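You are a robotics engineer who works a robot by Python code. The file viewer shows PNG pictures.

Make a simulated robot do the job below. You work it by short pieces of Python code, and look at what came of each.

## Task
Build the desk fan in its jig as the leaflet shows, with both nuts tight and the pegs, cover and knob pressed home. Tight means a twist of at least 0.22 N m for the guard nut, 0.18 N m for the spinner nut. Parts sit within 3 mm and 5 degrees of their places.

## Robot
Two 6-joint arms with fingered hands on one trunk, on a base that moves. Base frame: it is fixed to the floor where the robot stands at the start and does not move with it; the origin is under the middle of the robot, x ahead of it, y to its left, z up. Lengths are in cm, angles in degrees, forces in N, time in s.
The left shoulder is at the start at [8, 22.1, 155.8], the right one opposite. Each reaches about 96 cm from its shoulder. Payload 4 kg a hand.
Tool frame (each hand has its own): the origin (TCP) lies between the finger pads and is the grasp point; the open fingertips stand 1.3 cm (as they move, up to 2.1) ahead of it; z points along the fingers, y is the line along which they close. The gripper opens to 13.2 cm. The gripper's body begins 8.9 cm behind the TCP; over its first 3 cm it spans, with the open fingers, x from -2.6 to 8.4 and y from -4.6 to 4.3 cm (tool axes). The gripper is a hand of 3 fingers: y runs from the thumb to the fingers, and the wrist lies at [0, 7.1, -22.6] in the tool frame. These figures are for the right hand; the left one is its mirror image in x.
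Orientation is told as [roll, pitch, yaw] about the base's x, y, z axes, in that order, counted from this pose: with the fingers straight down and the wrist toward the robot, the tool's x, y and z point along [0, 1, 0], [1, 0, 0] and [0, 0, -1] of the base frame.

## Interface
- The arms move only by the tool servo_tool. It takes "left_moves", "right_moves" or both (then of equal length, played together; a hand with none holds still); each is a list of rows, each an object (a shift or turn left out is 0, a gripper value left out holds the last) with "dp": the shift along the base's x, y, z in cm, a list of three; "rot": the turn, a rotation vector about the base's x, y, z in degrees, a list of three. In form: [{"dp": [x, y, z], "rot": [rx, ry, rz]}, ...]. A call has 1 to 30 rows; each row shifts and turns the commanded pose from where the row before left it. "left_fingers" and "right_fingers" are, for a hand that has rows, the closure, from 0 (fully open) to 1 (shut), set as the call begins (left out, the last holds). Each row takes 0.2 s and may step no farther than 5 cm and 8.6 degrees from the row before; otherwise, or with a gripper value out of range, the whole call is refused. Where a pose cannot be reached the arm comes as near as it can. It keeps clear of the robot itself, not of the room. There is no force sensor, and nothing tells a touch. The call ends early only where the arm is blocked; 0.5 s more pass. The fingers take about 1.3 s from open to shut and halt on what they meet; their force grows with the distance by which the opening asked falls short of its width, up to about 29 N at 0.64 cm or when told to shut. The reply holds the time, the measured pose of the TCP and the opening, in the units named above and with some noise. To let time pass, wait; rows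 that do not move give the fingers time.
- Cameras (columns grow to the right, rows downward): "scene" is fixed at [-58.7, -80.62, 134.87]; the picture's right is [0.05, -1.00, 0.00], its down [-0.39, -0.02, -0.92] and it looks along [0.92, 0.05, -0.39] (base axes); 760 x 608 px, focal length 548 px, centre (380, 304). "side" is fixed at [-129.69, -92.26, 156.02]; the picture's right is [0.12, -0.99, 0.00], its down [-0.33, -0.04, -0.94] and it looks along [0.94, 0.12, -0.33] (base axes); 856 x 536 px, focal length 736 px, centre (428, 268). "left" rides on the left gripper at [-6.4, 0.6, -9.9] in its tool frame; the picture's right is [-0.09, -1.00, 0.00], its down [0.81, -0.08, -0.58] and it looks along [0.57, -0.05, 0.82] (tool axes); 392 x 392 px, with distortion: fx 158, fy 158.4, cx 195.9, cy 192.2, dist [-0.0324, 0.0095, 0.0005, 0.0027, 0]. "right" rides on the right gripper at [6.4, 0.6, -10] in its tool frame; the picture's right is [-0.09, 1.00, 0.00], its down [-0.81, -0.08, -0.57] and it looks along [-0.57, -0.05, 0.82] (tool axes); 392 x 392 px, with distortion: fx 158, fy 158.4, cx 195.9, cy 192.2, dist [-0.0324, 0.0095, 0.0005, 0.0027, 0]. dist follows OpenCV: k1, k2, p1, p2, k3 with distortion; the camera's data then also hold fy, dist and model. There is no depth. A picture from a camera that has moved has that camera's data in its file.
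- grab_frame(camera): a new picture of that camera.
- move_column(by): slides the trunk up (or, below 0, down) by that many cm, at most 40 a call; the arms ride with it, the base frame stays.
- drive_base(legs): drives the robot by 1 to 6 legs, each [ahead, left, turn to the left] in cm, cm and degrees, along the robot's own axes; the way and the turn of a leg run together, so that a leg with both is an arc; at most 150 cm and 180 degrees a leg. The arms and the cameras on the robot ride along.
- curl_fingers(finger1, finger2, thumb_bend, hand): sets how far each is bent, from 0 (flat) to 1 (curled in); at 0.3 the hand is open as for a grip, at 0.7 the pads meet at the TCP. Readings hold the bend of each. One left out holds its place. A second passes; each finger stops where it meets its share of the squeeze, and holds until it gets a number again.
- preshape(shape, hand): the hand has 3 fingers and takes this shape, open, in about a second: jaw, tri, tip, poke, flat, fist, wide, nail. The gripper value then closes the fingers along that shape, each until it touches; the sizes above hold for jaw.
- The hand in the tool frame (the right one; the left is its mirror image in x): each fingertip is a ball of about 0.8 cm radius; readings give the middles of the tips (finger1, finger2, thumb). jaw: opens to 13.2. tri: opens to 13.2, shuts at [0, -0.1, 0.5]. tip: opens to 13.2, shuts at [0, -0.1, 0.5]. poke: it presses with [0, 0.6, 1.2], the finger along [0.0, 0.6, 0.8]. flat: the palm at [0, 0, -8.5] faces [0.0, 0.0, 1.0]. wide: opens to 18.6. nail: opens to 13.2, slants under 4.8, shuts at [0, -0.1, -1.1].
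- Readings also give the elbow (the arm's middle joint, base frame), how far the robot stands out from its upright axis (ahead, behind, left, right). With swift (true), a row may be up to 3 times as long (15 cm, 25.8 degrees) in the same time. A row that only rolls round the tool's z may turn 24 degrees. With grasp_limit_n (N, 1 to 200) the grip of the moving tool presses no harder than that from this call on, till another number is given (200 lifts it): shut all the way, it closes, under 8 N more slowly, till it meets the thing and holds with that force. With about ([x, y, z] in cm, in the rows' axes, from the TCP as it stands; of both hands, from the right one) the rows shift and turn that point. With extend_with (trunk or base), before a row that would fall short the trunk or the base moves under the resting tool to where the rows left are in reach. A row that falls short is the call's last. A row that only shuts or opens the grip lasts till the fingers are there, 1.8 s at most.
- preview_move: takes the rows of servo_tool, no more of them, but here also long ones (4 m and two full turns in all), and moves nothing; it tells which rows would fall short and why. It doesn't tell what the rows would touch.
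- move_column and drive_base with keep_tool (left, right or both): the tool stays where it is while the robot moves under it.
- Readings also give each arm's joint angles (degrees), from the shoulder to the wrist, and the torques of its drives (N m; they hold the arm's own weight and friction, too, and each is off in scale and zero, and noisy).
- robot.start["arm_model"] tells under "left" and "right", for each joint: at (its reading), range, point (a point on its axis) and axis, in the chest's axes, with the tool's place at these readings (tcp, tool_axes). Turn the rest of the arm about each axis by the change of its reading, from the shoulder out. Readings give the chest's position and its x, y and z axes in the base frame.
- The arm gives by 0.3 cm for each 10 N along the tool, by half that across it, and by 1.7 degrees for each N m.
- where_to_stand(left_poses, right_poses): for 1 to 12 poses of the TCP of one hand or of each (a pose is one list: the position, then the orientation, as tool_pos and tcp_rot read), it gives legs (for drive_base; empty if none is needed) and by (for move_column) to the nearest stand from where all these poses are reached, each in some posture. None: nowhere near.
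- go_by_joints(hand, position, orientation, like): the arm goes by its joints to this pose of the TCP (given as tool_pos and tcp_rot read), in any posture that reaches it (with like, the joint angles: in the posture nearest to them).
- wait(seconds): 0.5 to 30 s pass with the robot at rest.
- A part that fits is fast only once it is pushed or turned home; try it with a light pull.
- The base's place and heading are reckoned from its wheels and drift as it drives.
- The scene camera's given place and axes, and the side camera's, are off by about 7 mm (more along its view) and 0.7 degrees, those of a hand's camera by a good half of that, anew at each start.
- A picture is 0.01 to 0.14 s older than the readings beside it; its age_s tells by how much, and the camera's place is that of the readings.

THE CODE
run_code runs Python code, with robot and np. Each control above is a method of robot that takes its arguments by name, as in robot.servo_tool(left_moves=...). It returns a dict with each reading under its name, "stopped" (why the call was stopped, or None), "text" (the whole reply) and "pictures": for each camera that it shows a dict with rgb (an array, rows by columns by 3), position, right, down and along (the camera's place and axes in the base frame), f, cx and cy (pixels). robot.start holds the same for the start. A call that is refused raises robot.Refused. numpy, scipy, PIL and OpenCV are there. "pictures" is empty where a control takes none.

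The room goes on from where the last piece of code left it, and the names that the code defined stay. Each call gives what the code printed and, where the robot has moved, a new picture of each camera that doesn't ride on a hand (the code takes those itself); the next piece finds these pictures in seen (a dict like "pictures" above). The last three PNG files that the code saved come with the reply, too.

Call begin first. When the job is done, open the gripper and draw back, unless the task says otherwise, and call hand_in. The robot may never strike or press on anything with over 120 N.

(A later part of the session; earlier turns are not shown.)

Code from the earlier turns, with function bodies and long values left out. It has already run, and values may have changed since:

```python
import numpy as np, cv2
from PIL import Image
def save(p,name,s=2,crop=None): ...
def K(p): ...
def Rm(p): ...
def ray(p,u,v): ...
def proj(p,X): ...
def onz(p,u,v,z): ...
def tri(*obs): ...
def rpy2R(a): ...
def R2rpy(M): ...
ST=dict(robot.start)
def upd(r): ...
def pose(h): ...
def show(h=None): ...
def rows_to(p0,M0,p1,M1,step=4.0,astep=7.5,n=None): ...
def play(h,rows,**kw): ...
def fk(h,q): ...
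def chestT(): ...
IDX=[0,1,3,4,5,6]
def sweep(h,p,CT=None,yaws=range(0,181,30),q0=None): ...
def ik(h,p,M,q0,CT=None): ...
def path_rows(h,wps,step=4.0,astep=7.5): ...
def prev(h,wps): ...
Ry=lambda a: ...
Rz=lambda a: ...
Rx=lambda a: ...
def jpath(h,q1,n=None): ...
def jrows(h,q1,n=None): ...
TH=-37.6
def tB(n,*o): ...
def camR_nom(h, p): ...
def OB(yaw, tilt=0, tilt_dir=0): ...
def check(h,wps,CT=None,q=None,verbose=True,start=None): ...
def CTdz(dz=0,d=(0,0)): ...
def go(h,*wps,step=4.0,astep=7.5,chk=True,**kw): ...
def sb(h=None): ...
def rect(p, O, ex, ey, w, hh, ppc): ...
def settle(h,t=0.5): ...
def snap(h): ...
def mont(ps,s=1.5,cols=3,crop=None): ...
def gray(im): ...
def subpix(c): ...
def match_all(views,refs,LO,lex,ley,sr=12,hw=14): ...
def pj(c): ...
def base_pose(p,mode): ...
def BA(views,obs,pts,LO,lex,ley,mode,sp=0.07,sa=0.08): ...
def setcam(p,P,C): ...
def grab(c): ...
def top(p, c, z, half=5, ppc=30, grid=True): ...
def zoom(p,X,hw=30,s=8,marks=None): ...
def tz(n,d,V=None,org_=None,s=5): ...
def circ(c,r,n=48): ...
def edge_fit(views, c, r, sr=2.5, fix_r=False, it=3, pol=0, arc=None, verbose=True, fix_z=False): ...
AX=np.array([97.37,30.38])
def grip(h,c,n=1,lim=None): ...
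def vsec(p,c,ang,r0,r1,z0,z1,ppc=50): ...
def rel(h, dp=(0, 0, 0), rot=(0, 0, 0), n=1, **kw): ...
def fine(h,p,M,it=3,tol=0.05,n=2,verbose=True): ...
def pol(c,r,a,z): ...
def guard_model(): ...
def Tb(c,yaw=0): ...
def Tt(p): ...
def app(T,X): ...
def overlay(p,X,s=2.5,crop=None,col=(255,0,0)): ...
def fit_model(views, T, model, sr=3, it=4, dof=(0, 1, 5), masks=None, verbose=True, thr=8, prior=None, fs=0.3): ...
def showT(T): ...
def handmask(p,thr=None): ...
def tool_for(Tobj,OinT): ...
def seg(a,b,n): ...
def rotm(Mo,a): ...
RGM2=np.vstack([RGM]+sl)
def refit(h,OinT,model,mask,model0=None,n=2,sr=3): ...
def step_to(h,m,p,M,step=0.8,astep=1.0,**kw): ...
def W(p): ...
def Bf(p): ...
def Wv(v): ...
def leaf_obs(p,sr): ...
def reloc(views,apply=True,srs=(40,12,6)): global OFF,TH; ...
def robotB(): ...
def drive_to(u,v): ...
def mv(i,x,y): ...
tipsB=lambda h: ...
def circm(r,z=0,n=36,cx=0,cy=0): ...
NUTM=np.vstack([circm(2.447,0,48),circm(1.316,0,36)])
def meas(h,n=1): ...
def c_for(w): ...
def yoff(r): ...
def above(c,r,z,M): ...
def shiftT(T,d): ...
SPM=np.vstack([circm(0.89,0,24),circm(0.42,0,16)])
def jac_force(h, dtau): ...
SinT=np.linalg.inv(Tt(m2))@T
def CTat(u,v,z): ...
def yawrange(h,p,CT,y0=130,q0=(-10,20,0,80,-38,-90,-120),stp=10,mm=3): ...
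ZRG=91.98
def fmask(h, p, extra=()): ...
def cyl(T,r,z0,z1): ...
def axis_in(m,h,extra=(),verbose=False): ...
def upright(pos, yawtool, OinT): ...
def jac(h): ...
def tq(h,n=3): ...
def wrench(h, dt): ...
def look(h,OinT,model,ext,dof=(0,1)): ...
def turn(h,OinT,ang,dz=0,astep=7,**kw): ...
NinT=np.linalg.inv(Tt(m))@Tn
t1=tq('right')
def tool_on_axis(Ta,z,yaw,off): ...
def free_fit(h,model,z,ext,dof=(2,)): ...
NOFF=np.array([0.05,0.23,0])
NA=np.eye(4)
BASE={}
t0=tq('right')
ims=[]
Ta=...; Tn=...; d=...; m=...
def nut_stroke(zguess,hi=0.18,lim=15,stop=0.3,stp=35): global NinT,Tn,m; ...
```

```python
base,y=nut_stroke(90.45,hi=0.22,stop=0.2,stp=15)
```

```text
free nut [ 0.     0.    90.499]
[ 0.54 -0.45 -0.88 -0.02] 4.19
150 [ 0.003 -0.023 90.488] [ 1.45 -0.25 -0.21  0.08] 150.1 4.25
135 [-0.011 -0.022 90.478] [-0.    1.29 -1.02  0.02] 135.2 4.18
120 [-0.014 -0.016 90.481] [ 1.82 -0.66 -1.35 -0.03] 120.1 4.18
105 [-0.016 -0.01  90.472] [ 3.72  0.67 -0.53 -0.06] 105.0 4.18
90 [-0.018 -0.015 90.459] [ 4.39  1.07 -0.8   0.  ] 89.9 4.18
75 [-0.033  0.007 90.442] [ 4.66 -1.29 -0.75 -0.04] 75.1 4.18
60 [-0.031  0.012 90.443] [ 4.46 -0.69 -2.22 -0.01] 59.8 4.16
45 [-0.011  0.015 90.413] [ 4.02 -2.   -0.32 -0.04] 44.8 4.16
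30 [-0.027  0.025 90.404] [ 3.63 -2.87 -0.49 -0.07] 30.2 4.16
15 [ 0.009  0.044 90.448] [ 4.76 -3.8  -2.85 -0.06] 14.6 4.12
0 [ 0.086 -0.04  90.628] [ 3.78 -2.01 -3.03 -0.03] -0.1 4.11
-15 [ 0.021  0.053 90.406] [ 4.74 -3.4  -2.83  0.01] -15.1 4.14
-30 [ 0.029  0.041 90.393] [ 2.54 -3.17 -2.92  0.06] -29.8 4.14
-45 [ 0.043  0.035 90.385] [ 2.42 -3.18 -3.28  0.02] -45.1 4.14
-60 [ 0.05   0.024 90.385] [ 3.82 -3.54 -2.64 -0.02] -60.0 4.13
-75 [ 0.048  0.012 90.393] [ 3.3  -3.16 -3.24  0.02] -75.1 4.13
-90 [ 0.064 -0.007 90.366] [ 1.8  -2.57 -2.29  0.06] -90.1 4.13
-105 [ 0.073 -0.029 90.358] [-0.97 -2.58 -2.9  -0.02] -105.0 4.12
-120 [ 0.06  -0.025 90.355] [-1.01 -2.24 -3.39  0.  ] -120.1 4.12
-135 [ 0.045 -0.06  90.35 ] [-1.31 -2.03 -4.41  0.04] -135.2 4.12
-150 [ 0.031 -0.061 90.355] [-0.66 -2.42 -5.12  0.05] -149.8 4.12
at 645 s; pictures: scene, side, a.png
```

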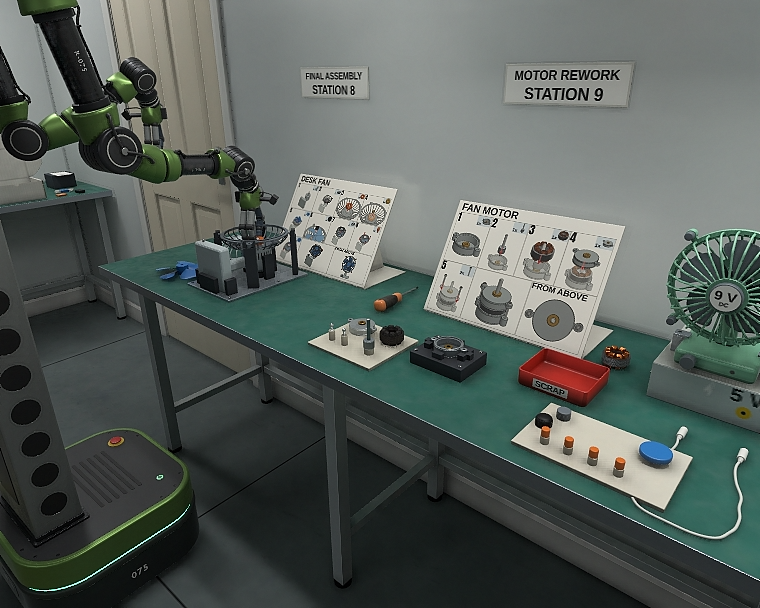

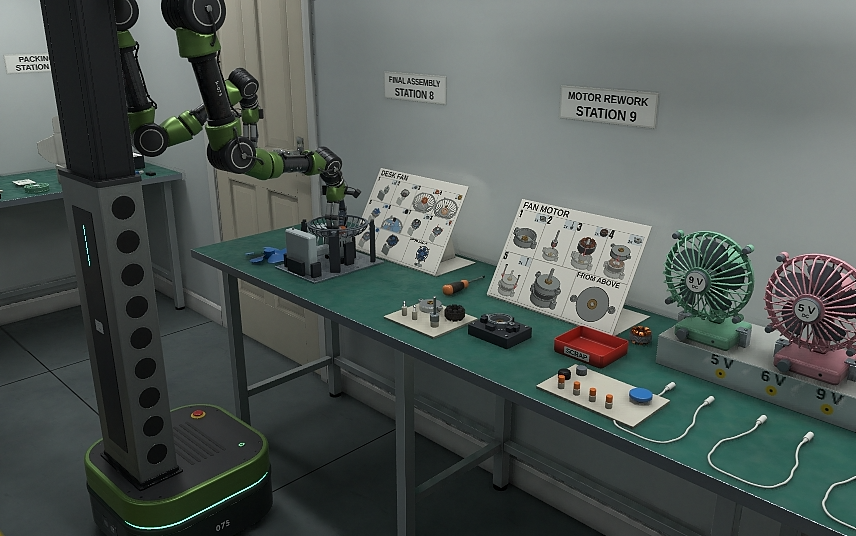

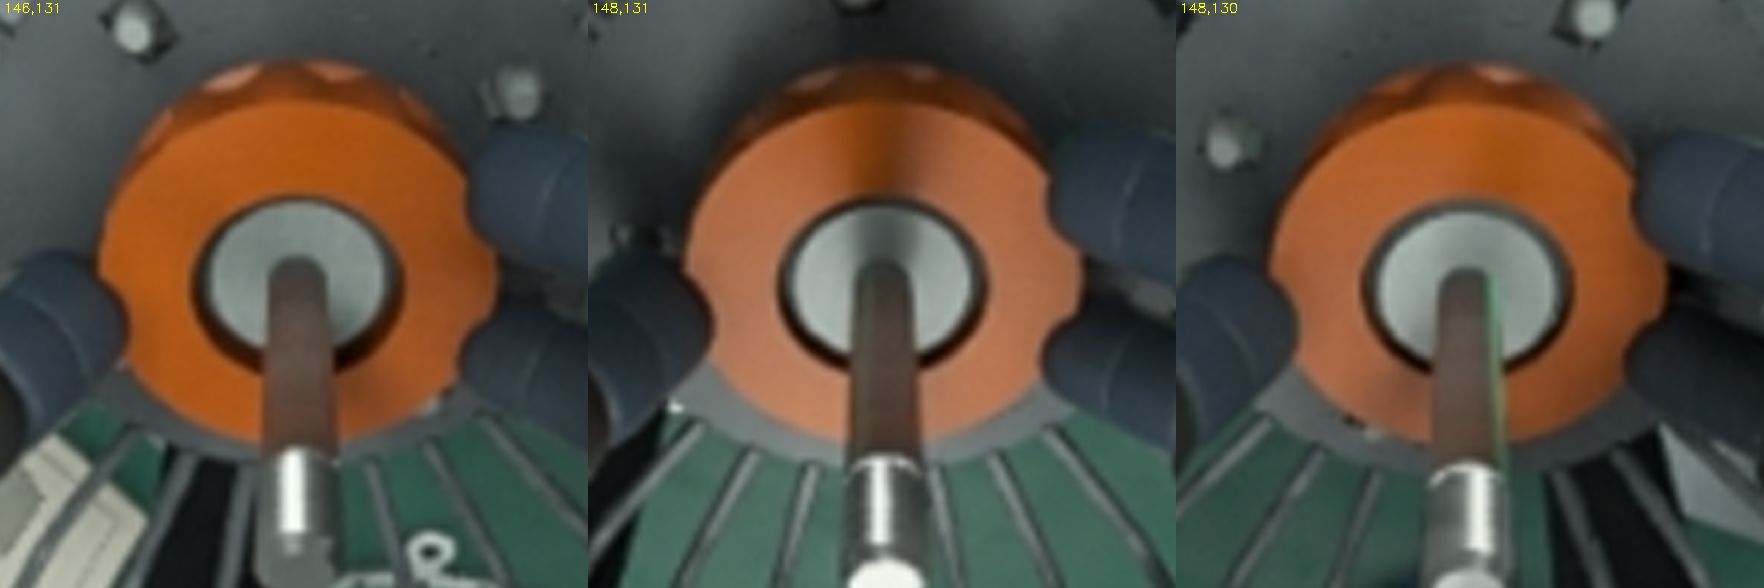

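```python
def look(h,OinT,model,ext,dof=(0,1)):
    m=meas(h);Tn=fit_model([m],Tt(m)@OinT,model,dof=dof,sr=2,verbose=False);Ta=axis_in(m,h,[cyl(Tn,*ext)])
    d=Rz(-TH)@(Tn[:3,3]-Ta[:3,3])+[0,0,ZRG];return m,Tn,Ta,d
base,y=nut_stroke(90.25,hi=0.12,stop=0.2,stp=15)
```

```text
free nut [ 0.     0.    90.233]
[ 0.4  -0.63  2.12 -0.14] 4.66
150 [-0.012 -0.025 90.224] [ 1.31 -0.3   0.59  0.  ] 150.0 4.38
135 [-0.011 -0.016 90.211] [ 2.32 -0.61  0.09 -0.02] 134.8 4.38
120 [-0.033 -0.024 90.25 ] [ 1.33 -1.55  2.33  0.02] 120.1 4.32
105 [-0.014  0.001 90.222] [ 4.25 -3.55 -0.64  0.05] 104.9 4.32
90 [-0.046  0.008 90.3  ] [ 6.52 -4.08  1.45  0.05] 90.1 4.26
75 [-0.077  0.027 90.279] [ 6.19 -4.35 -0.44  0.01] 74.9 4.26
60 [-0.037  0.034 90.23 ] [ 5.61 -3.31 -1.45  0.02] 59.9 4.27
45 [-0.035  0.038 90.205] [ 4.97 -6.24 -0.18  0.03] 44.9 4.26
30 [-0.025  0.063 90.241] [ 2.63 -5.75  0.23 -0.  ] 30.0 4.27
15 [ 0.063 -0.035 90.341] [ 3.16 -7.32 -0.12 -0.  ] 15.1 4.26
0 [-0.207 -0.031 90.258] [ 1.36 -6.93  1.25  0.04] 0.2 4.24
-15 [-0.214 -0.033 90.285] [ 0.05 -7.76  0.92  0.04] -15.0 4.26
-30 [-0.222  0.062 90.197] [-0.67 -7.96  0.72  0.1 ] -29.8 4.28
-45 [-0.17   0.109 90.174] [-0.31 -4.95  0.92  0.28] -44.4 4.33
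at 722 s; pictures: scene, side, a.png
```

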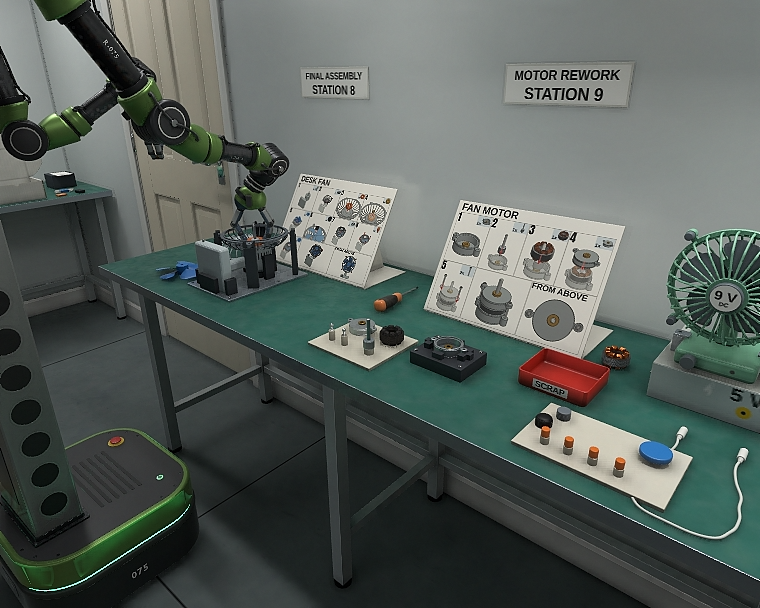

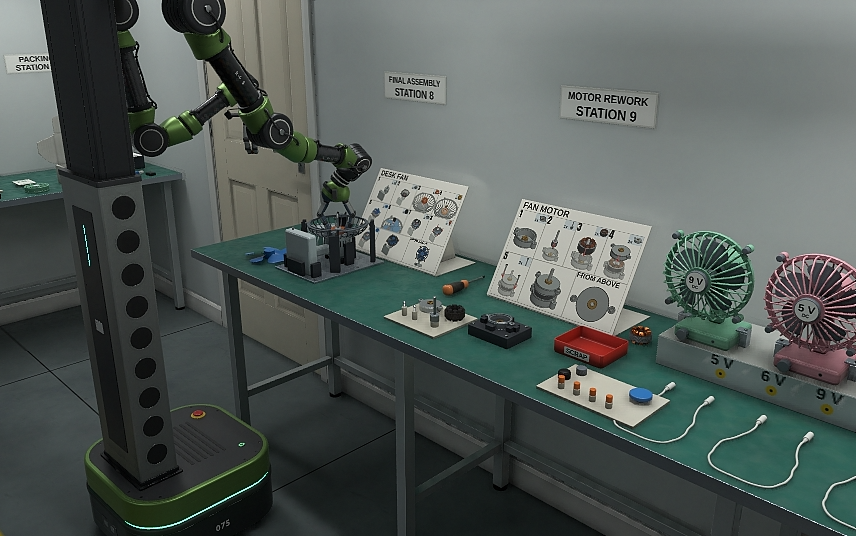

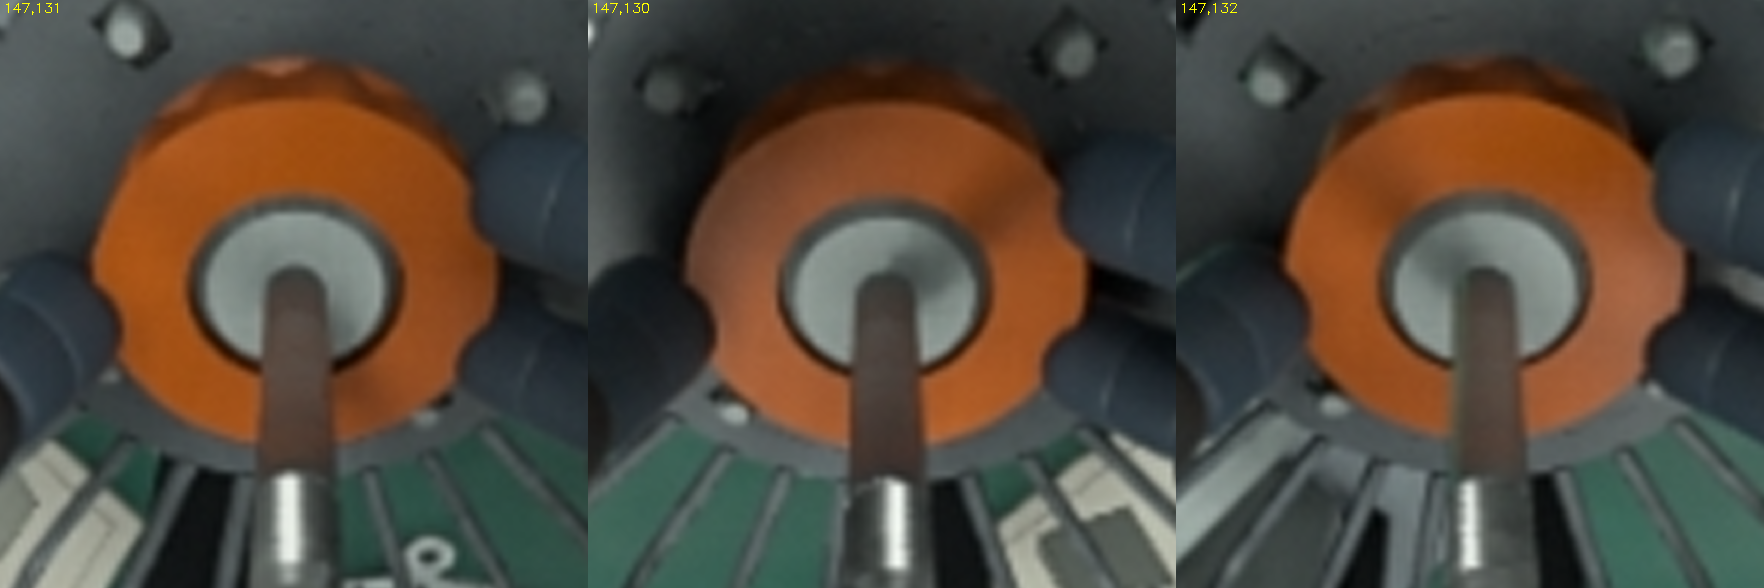

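```python
print(wrench('right',tq('right',8)-base(y)))
for i in range(4):
    turn('right',NinT,-2.5);y-=2.5;t1=tq('right',8);w=wrench('right',t1-base(y));m=meas('right');print(y,w,R2rpy(Rz(-TH)@m['tM'])[2].round(1),ST['right_opening'],ST['right_fingertips'])
    if w[3]>0.37:break
ma=m
grip('right',c_for(6.0));t0=tq('right',8);print('held twist',wrench('right',t1-t0))
m,Tn,Ta,d=free_fit('right',NUTM,90.15,(2.6,0,-1.4));print(d,showT(Ta))
Image.fromarray(mont([zoom(p,Tn[:3,3],49,7) for p in(ma,m)],1,2)).save('a.png')
```

```text
[-0.32 -4.9   1.07  0.26]
-47.5 [ 2.09 -3.19  0.46  0.11] -47.1 4.3 [[1.22, 3.12, 0.51], [-1.26, 3.13, 0.49], [-0.06, -2.75, 0.38]]
-50.0 [ 3.64 -1.8  -0.37  0.21] -49.3 4.26 [[1.26, 3.06, 0.51], [-1.26, 3.13, 0.49], [-0.06, -2.75, 0.38]]
-52.5 [ 5.38 -0.54 -1.08  0.34] -51.9 4.25 [[1.26, 3.06, 0.51], [-1.26, 3.13, 0.49], [0.0, -2.69, 0.36]]
-55.0 [ 3.91 -1.41 -0.28  0.19] -54.4 4.25 [[1.26, 3.06, 0.51], [-1.26, 3.13, 0.49], [0.0, -2.69, 0.36]]
held twist [ 4.   -1.47 -0.44  0.24]
[ 0.     0.    90.062] (array([97.43, 30.26, 91.96]), array([ 0.  ,  0.  , -0.91]))
at 753 s; pictures: scene, side, a.png
```

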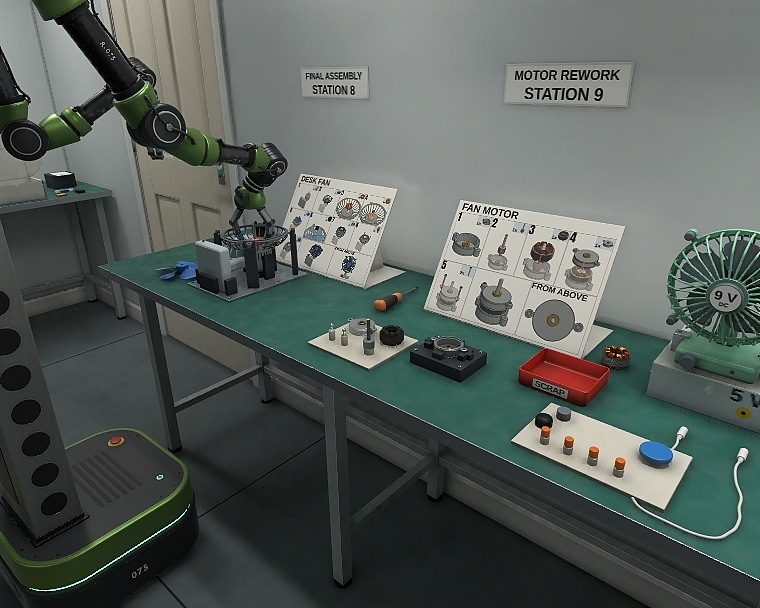

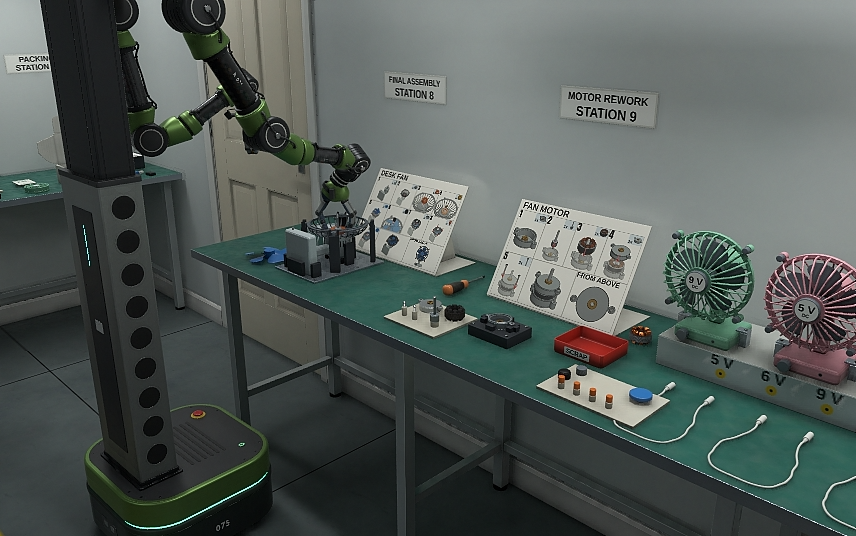

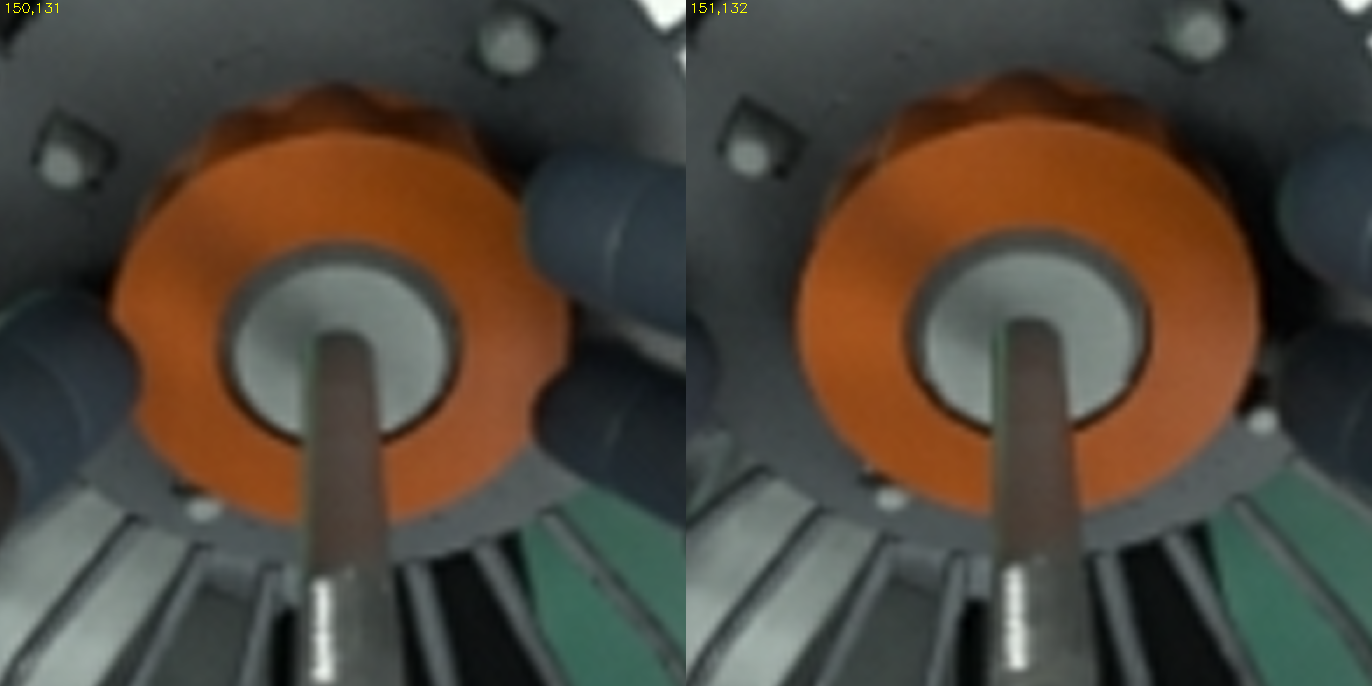

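```python
def sample(p,X):
    uv=proj(p,X.reshape(-1,3)).reshape(X.shape[:2]+(2,))
    return cv2.remap(np.ascontiguousarray(p['rgb']),uv[...,0].astype('f4'),uv[...,1].astype('f4'),cv2.INTER_CUBIC)
def unwrap(p,c,a0,a1,r0,r1,z0,z1,nr=60,ppd=8):
    a=np.radians(np.arange(a0,a1,1/ppd)+TH)[None,:];t=np.linspace(0,1,nr)[:,None];r=r0+(r1-r0)*t;z=z0+(z1-z0)*t
    im=sample(p,np.stack([c[0]+r*np.cos(a),c[1]+r*np.sin(a),c[2]+z+0*a],-1)).copy()
    for k in range(int(np.ceil(a0/10))*10,int(a1),10): cv2.line(im,(int((k-a0)*ppd),0),(int((k-a0)*ppd),5),(255,255,0),1)
    return im
def ribs(m,Tn): return unwrap(m,Tn[:3,3],-10,90,2.45,2.45,0.1,-1.9)
ims=[ribs(m,Tn)]
rel('right',[0,0,0.4]);turn('right',NA,22);y=-33
m,Tn,Ta,d=free_fit('right',NUTM,90.08,(2.6,0,-1.4));print(d)
step_to('right',m,*tool_on_axis(Ta,90.08+0.05,y,NOFF));tb=tq('right',8);ims.append(ribs(m,Tn))
b2=lambda yy:tb+base(yy)-base(-33)
grip('right',1.0,lim=200);print(wrench('right',tq('right',4)-tb),ST['right_opening'],ST['right_fingertips'])
NinT[:3,3]=[0.02,0.24,0.05]
for i in range(8):
    turn('right',NinT,-2.5);y-=2.5;t1=tq('right',6);w=wrench('right',t1-b2(y));m,Tn,Ta,d=look('right',NinT,NUTM,(2.6,0,-1.4));ims.append(ribs(m,Tn))
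    print(y,w,R2rpy(Rz(-TH)@m['tM'])[2].round(1),ST['right_opening'])
    if w[3]>0.42:break
Image.fromarray(np.vstack(ims)).save('a.png')
```

```text
[ 0.     0.    90.069]
[-0.31 -0.34 -2.18  0.03] 4.23 [[1.24, 2.99, 0.5], [-1.25, 2.78, 0.46], [0.04, -2.73, 0.3]]
-35.5 [ 1.25 -0.77 -3.45  0.32] -34.8 4.23
-38.0 [-1.19 -2.36 -3.2   0.48] -36.9 4.23
at 773 s; pictures: scene, side, a.png
```

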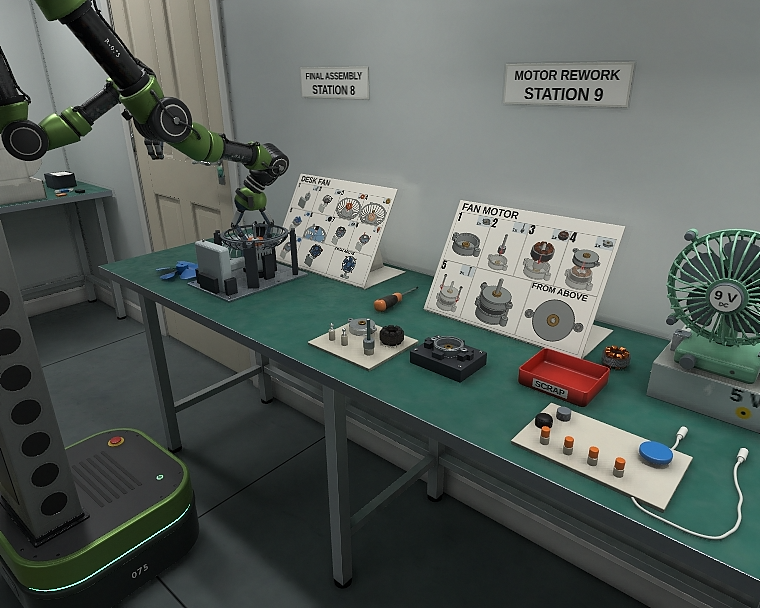

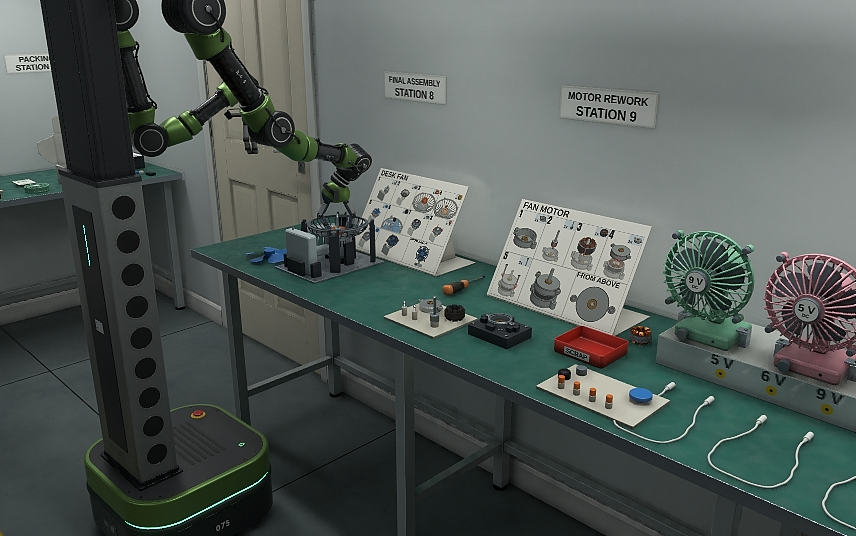

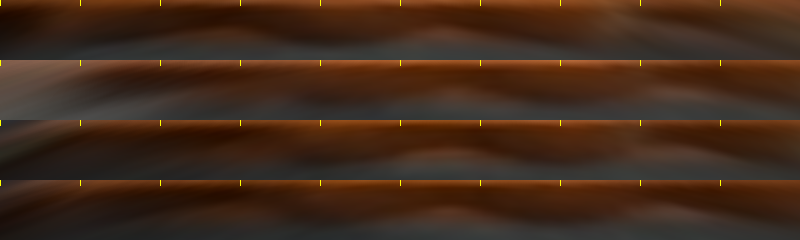

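```python
t1=tq('right',6);grip('right',c_for(6.0));t0=tq('right',6);print('held twist',wrench('right',t1-t0))
rel('right',[0,0,0.6]);turn('right',NA,163,astep=8)
rel('right',[0,0,8],n=4)
mA=meas('right');sb('right')
go('right',(W([94,14,101]),OB(130)));mB=meas('right')
reloc([mA,mB])
nt=edge_fit([mA,mB],[*AX,90.07],2.447,sr=2,fix_r=True);bt=edge_fit([mA,mB],[*AX,90.25],1.08,sr=1.5)
fit_model([mA,mB],Tb([*AX,ZRG],-0.76),RGM2,sr=2,dof=range(6))
Image.fromarray(mont([zoom(p,W([*AX,90]),45,8) for p in(mA,mB)],1,2)).save('a.png')
print(ST['left_opening'],ST['left_fingertips'])
```

```text
held twist [-1.03 -2.8  -3.44  0.51]
right t 787.9 B [97.547 30.07  98.639] rpy [ -0.1    -0.3   124.839] open 5.9 q [ -13.8    9.9   87.   -37.2  -82.6 -110.1]
reloc n [33, 68] med 0.17 axis shift [-0.003  0.01   0.041] dTH 0.14
circle [97.395 30.34  90.135  2.447] n 105 med 0.22
circle [97.381 30.315 90.323  1.098] n 93 med 0.03
fit (array([97.39, 30.4 , 91.91]), array([-0.65, -0.42, -1.44])) n 574 med 0.28
0.91 [[-1.24, 1.3, 0.48], [1.22, 1.12, 0.47], [0.09, -1.33, 0.43]]
at 790 s; pictures: scene, side, a.png
```

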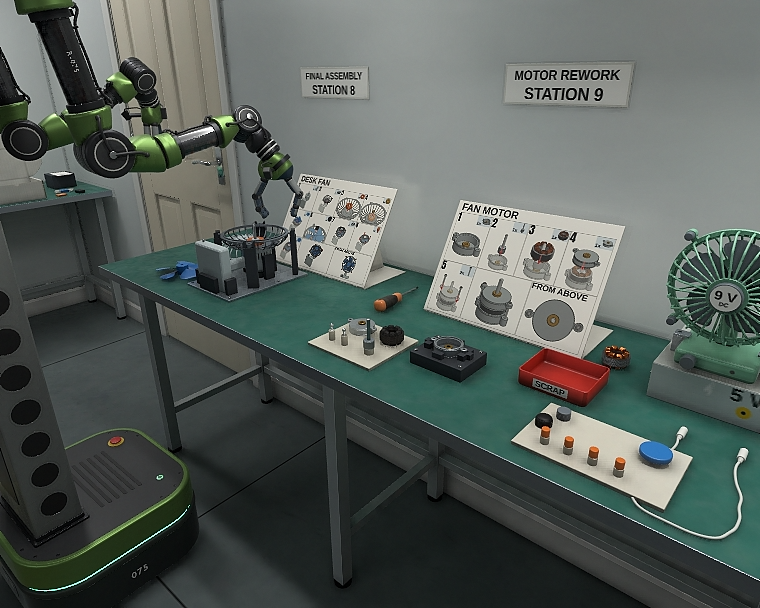

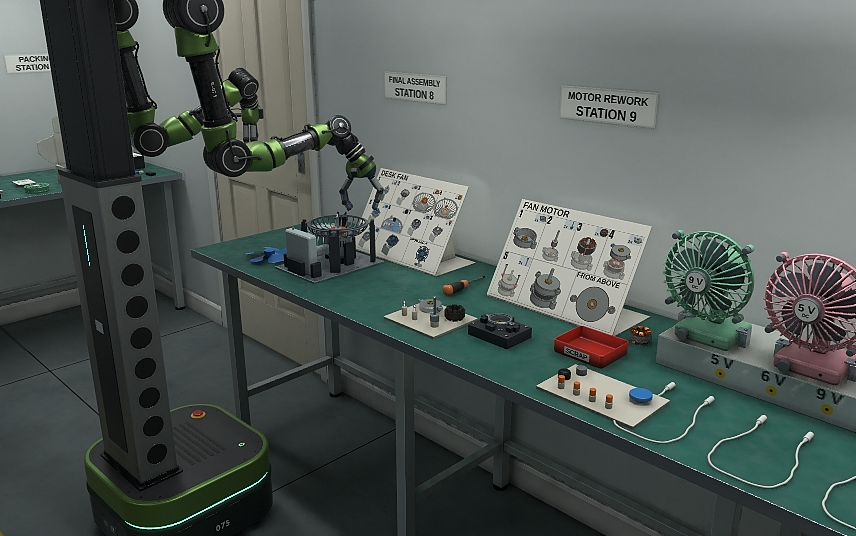

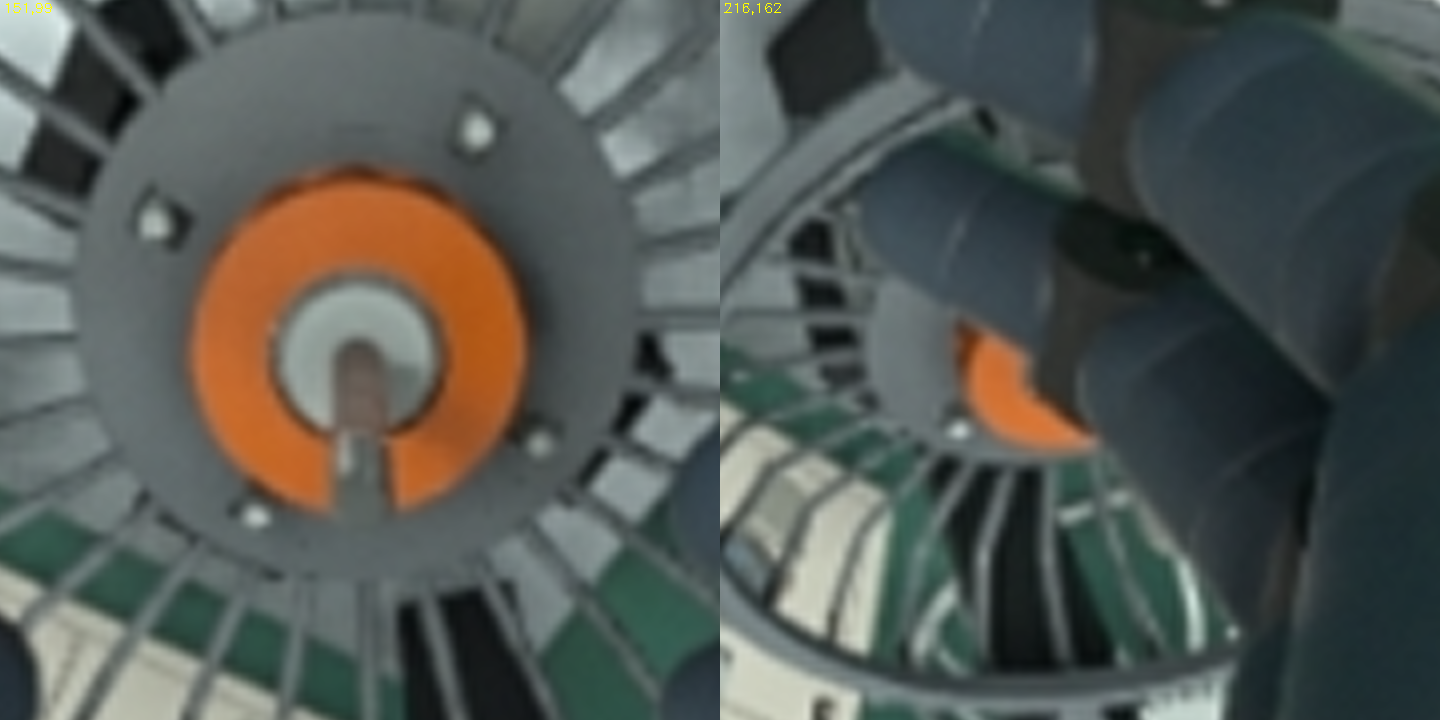

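```python
qr0=np.array(ST['right_joint angles'],float)
def sidepose(d=8,z=97,az=90,tilt=42,c=None):
    # right hand looking along bench azimuth az at the axis, TCP d short of it
    c=AX if c is None else c
    return W([c[0]-d*np.cos(np.radians(az)),c[1]-d*np.sin(np.radians(az)),z]),OB(az+90+5,tilt,az)
for u,v,z in((41.8,46.5,146),(41.8,46.5,140),(40,34,148),(38,32,146),(38,32,152)):
    CT=CTat(u,v,z)
    print(u,v,z,yawrange('left',W([*AX,96.5]),CT,140),yawrange('left',W([*AX,91.5]),CT,140),yawrange('left',W([84.6,51.7,81]),CT,140),[(az,ik('right',*sidepose(az=az),qr0,CT)[1:]) for az in(45,60,75)])
```

```text
41.8 46.5 146 [-200, -80] [-210, -110] [-190, -90] [(45, (np.float64(3.122381690984505e-14), np.float64(26.601108675501294))), (60, (np.float64(5.329235375107467e-14), np.float64(6.468891223279343))), (75, (np.float64(5.60152581069642e-14), np.float64(-9.480169668200972)))]
41.8 46.5 140 [-200, -120] [-200, -100] [-190, -100] [(45, (np.float64(6.597617181776657e-13), np.float64(18.070007245358624))), (60, (np.float64(4.2959280444220164e-14), np.float64(12.571601287172655))), (75, (np.float64(3.316269044491631e-12), np.float64(-2.1948914888931483)))]
40 34 148 [-190, -100] [-190, -80] [-180, -60] [(45, (np.float64(2.9787079407493e-14), np.float64(32.16541933865899))), (60, (np.float64(3.189582039560949e-14), np.float64(32.334556507460206))), (75, (np.float64(2.4978644371111444e-13), np.float64(5.511014440702553)))]
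38 32 146 [-190, -100] [-190, -80] [-170, -70] [(45, (np.float64(1.6998094928166843e-14), np.float64(32.43466102847053))), (60, (np.float64(9.124100992549073e-12), np.float64(36.404772687209146))), (75, (np.float64(6.824212324455592e-14), np.float64(10.805422358910988)))]
38 32 152 [-190, -80] [-190, -80] [-170, -30] [(45, (np.float64(2.5838210072620447e-14), np.float64(41.99232304306675))), (60, (np.float64(2.6904613938387742e-14), np.float64(35.724140741235885))), (75, (np.float64(4.3524025134835914e-12), np.float64(4.025078186218309)))]
at 790 s; pictures: none, as the robot has not moved
```

```python
go('right',(W([94,14,107]),OB(130)))
drive_to(38,32);upd(robot.move_column(by=150-ST['chest position'][2]))
grip('right',0.0)
go('right',(W([92,12,101]),OB(130,15,60)));mA=meas('right')
go('right',sidepose(10,98,60));mB=meas('right')
go('left',(W([96,36,103]),OB(-130)),step=2.5,astep=4);mC=meas('left')
reloc([mA,mB,mC]);sb()
T=fit_model([mC],Tt(mC)@SinT,circm(0.42,0,16),dof=(0,1),sr=2);print((np.linalg.inv(Tt(mC))@T)[:3,3],SinT[:3,3])
Image.fromarray(np.hstack([overlay(mB,circ([*AX,95.02],0.4,8),2),zoom(mC,mC['tp'],49,8,app(T,SPM))])).save('a.png')
```

```text
(array([37.797, 31.76 ]), np.float64(-0.19793539884658884))
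reloc n [66, 25, 84] med 0.16 axis shift [ 0.09  -0.071 -0.006] dTH -0.05
left t 802.3 B [ 95.82   35.927 102.875] rpy [   0.     -0.1  -129.85] open 1.08 q [ -27.3   22.1   88.8  -39.3  -98.2 -112.7]
right t 802.3 B [92.492 21.64  98.095] rpy [-42.     3.5  153.45] open 13.14 q [  -3.3   -8.6  108.     9.4  -42.  -139. ]
fit (array([ 95.67,  35.77, 102.67]), array([ 0.17, -2.35, 48.16])) n 15 med 0.17
[-0.011  0.192  0.278] [0.01  0.217 0.279]
at 802 s; pictures: scene, side, a.png
```

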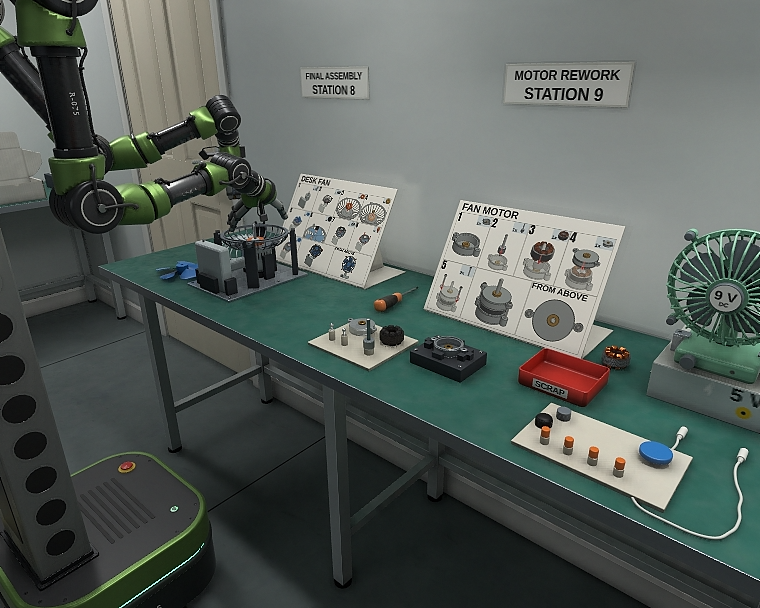

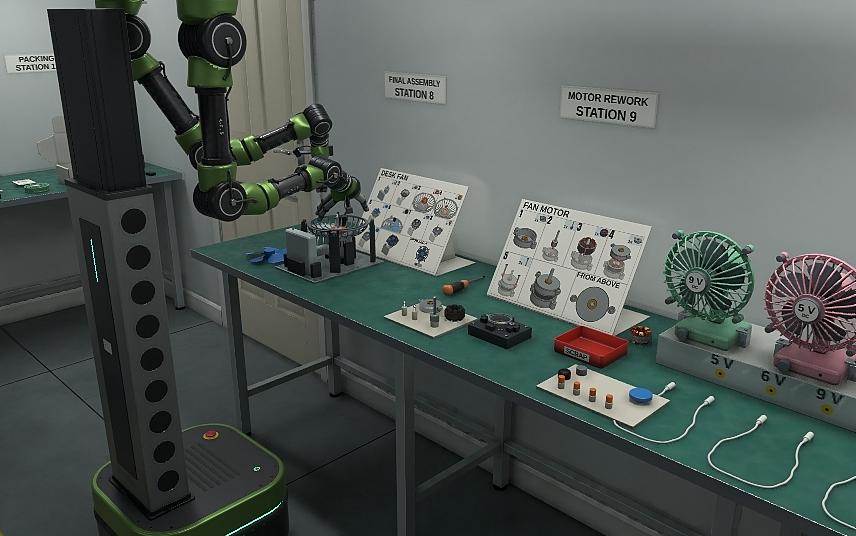

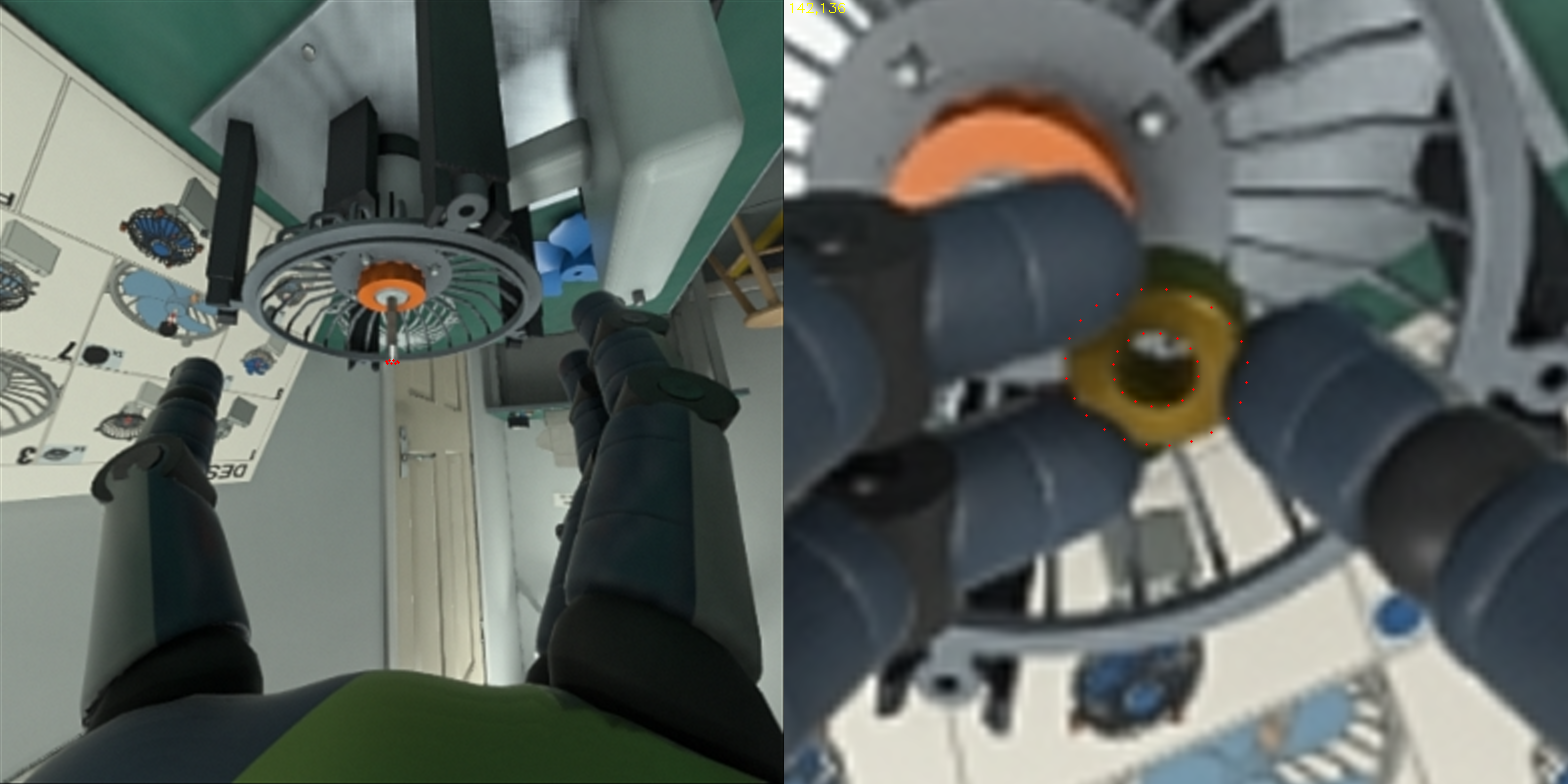

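```python
SinT=np.linalg.inv(Tt(mC))@T;SH=circm(0.42,0,16)
go('left',upright(W([*AX,99]),-150,SinT),step=2,astep=4)
m,Tn,Ta,d=look('left',SinT,SH,(1.0,0,-1));print(d,showT(Ta))
step_to('left',m,*upright(Ta[:3,3]+[0,0,96.5-ZRG],-150,SinT))
m,Tn,Ta,d=look('left',SinT,SH,(1.0,0,-1));print(d,showT(Ta),(np.linalg.inv(Tt(m))@Tn)[:3,3])
mr=meas('right')
def shaft(Ta): return np.vstack([app(Ta,circm(0.4,z-ZRG,12)) for z in(95.02,94,92)])
mks=np.vstack([app(Tn,SPM),app(Tn,circm(0.89,-0.92,24)),shaft(Ta)])
Image.fromarray(np.hstack([zoom(m,Tn[:3,3]-[0,0,1],28,14,mks),zoom(mr,Tn[:3,3]-[0,0,1],28,14)[::-1,::-1]])).save('a.png')
```

```text
[-0.012  0.07  98.968] (array([97.46, 30.3 , 91.91]), array([ 0.  ,  0.  , -1.07]))
[-0.001  0.057 96.523] (array([97.43, 30.29, 91.93]), array([ 0.  ,  0.  , -1.12])) [-0.004  0.208  0.279]
at 807 s; pictures: scene, side, a.png
```

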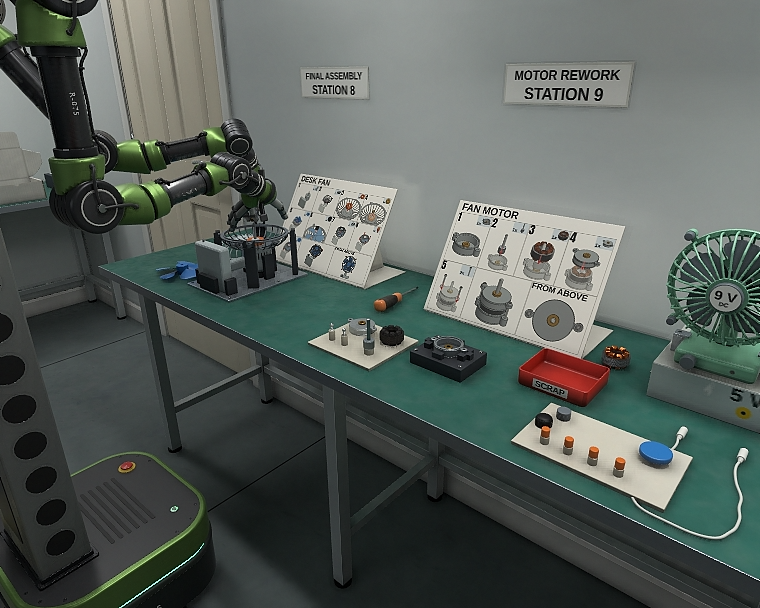

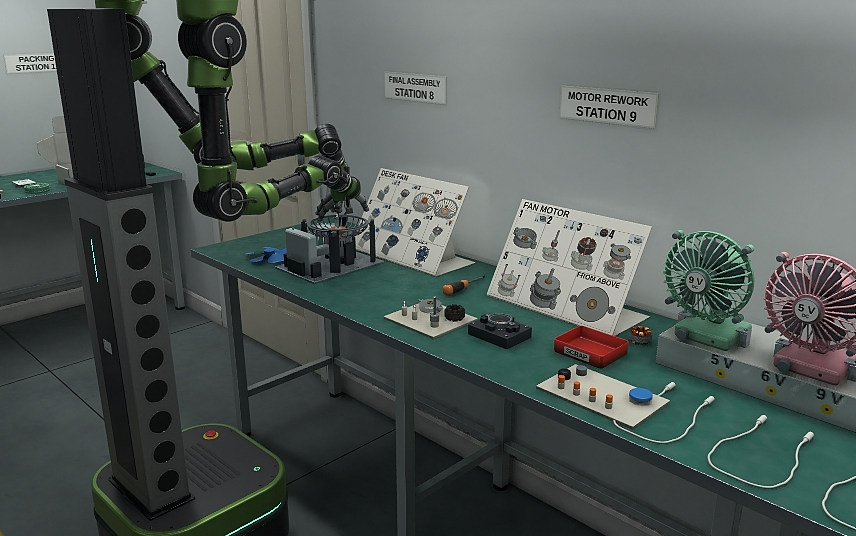

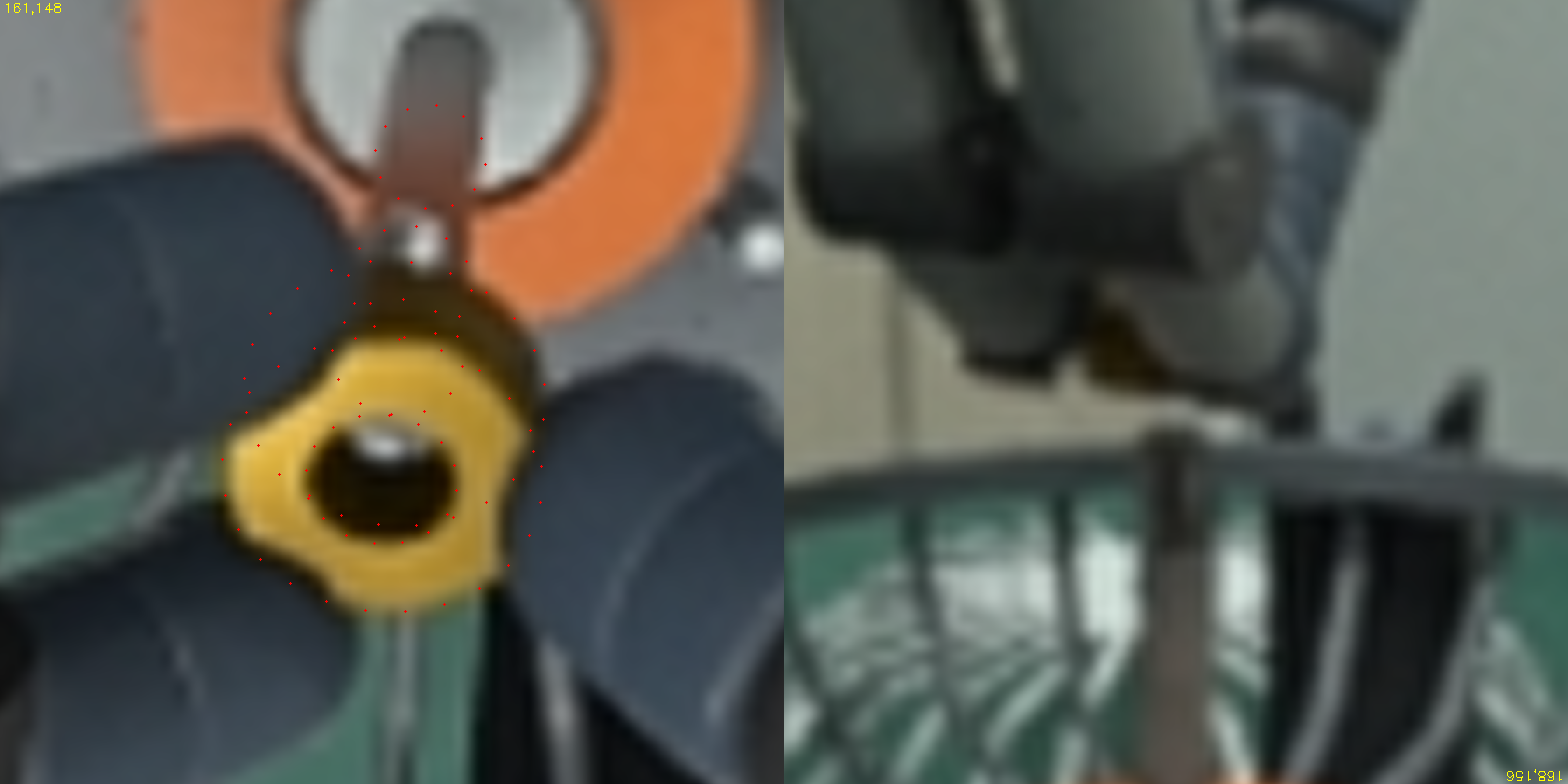

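```python
rel('left',[0.04,-0.07,-0.4]);t0=tq('left');ims=[]
for i in range(10):
    m,Tn,Ta,d=look('left',SinT,SH,(1.0,0,-1));w=wrench('left',tq('left',2)-t0);print(d,(np.linalg.inv(Tt(m))@Tn)[:3,3],w)
    ims.append(zoom(m,m['tp'],22,12))
    if w[2]>2.0 or d[2]<95.2:break
    e=np.array([0.02,-0.01])-d[:2]
    rel('left',[*(0.6*e*(np.abs(e)>0.03)),-0.13])
mr=meas('right')
Image.fromarray(np.hstack([ims[0],ims[-1],zoom(mr,Tn[:3,3]-[0,0,1],22,12)[::-1,::-1]])).save('a.png')
```

```text
[ 0.044 -0.052 96.105] [0.    0.204 0.278] [-0.08  0.18 -0.27 -0.02]
[ 0.1   -0.024 96.023] [-0.007  0.18   0.277] [-0.2  -0.15  0.11  0.06]
[ 0.02   0.012 95.871] [-0.01   0.175  0.277] [ 0.13 -0.02 -0.31 -0.01]
[ 0.061 -0.    95.743] [0.001 0.202 0.278] [-0.35 -0.11  0.45  0.04]
[ 0.009 -0.051 95.648] [-0.001  0.206  0.278] [ 0.01  0.21 -0.21  0.  ]
[-0.038 -0.012 95.497] [-0.013  0.202  0.278] [-0.08  0.08 -0.16  0.01]
[ 0.026 -0.004 95.345] [-0.007  0.207  0.278] [-0.    0.14 -0.3  -0.02]
[ 0.054  0.001 95.27 ] [-0.006  0.204  0.278] [-0.3  -0.2  -0.02 -0.02]
[-0.16   0.096 95.07 ] [-0.118  0.259  0.281] [-0.04  0.01 -0.07 -0.03]
at 828 s; pictures: scene, side, a.png
```

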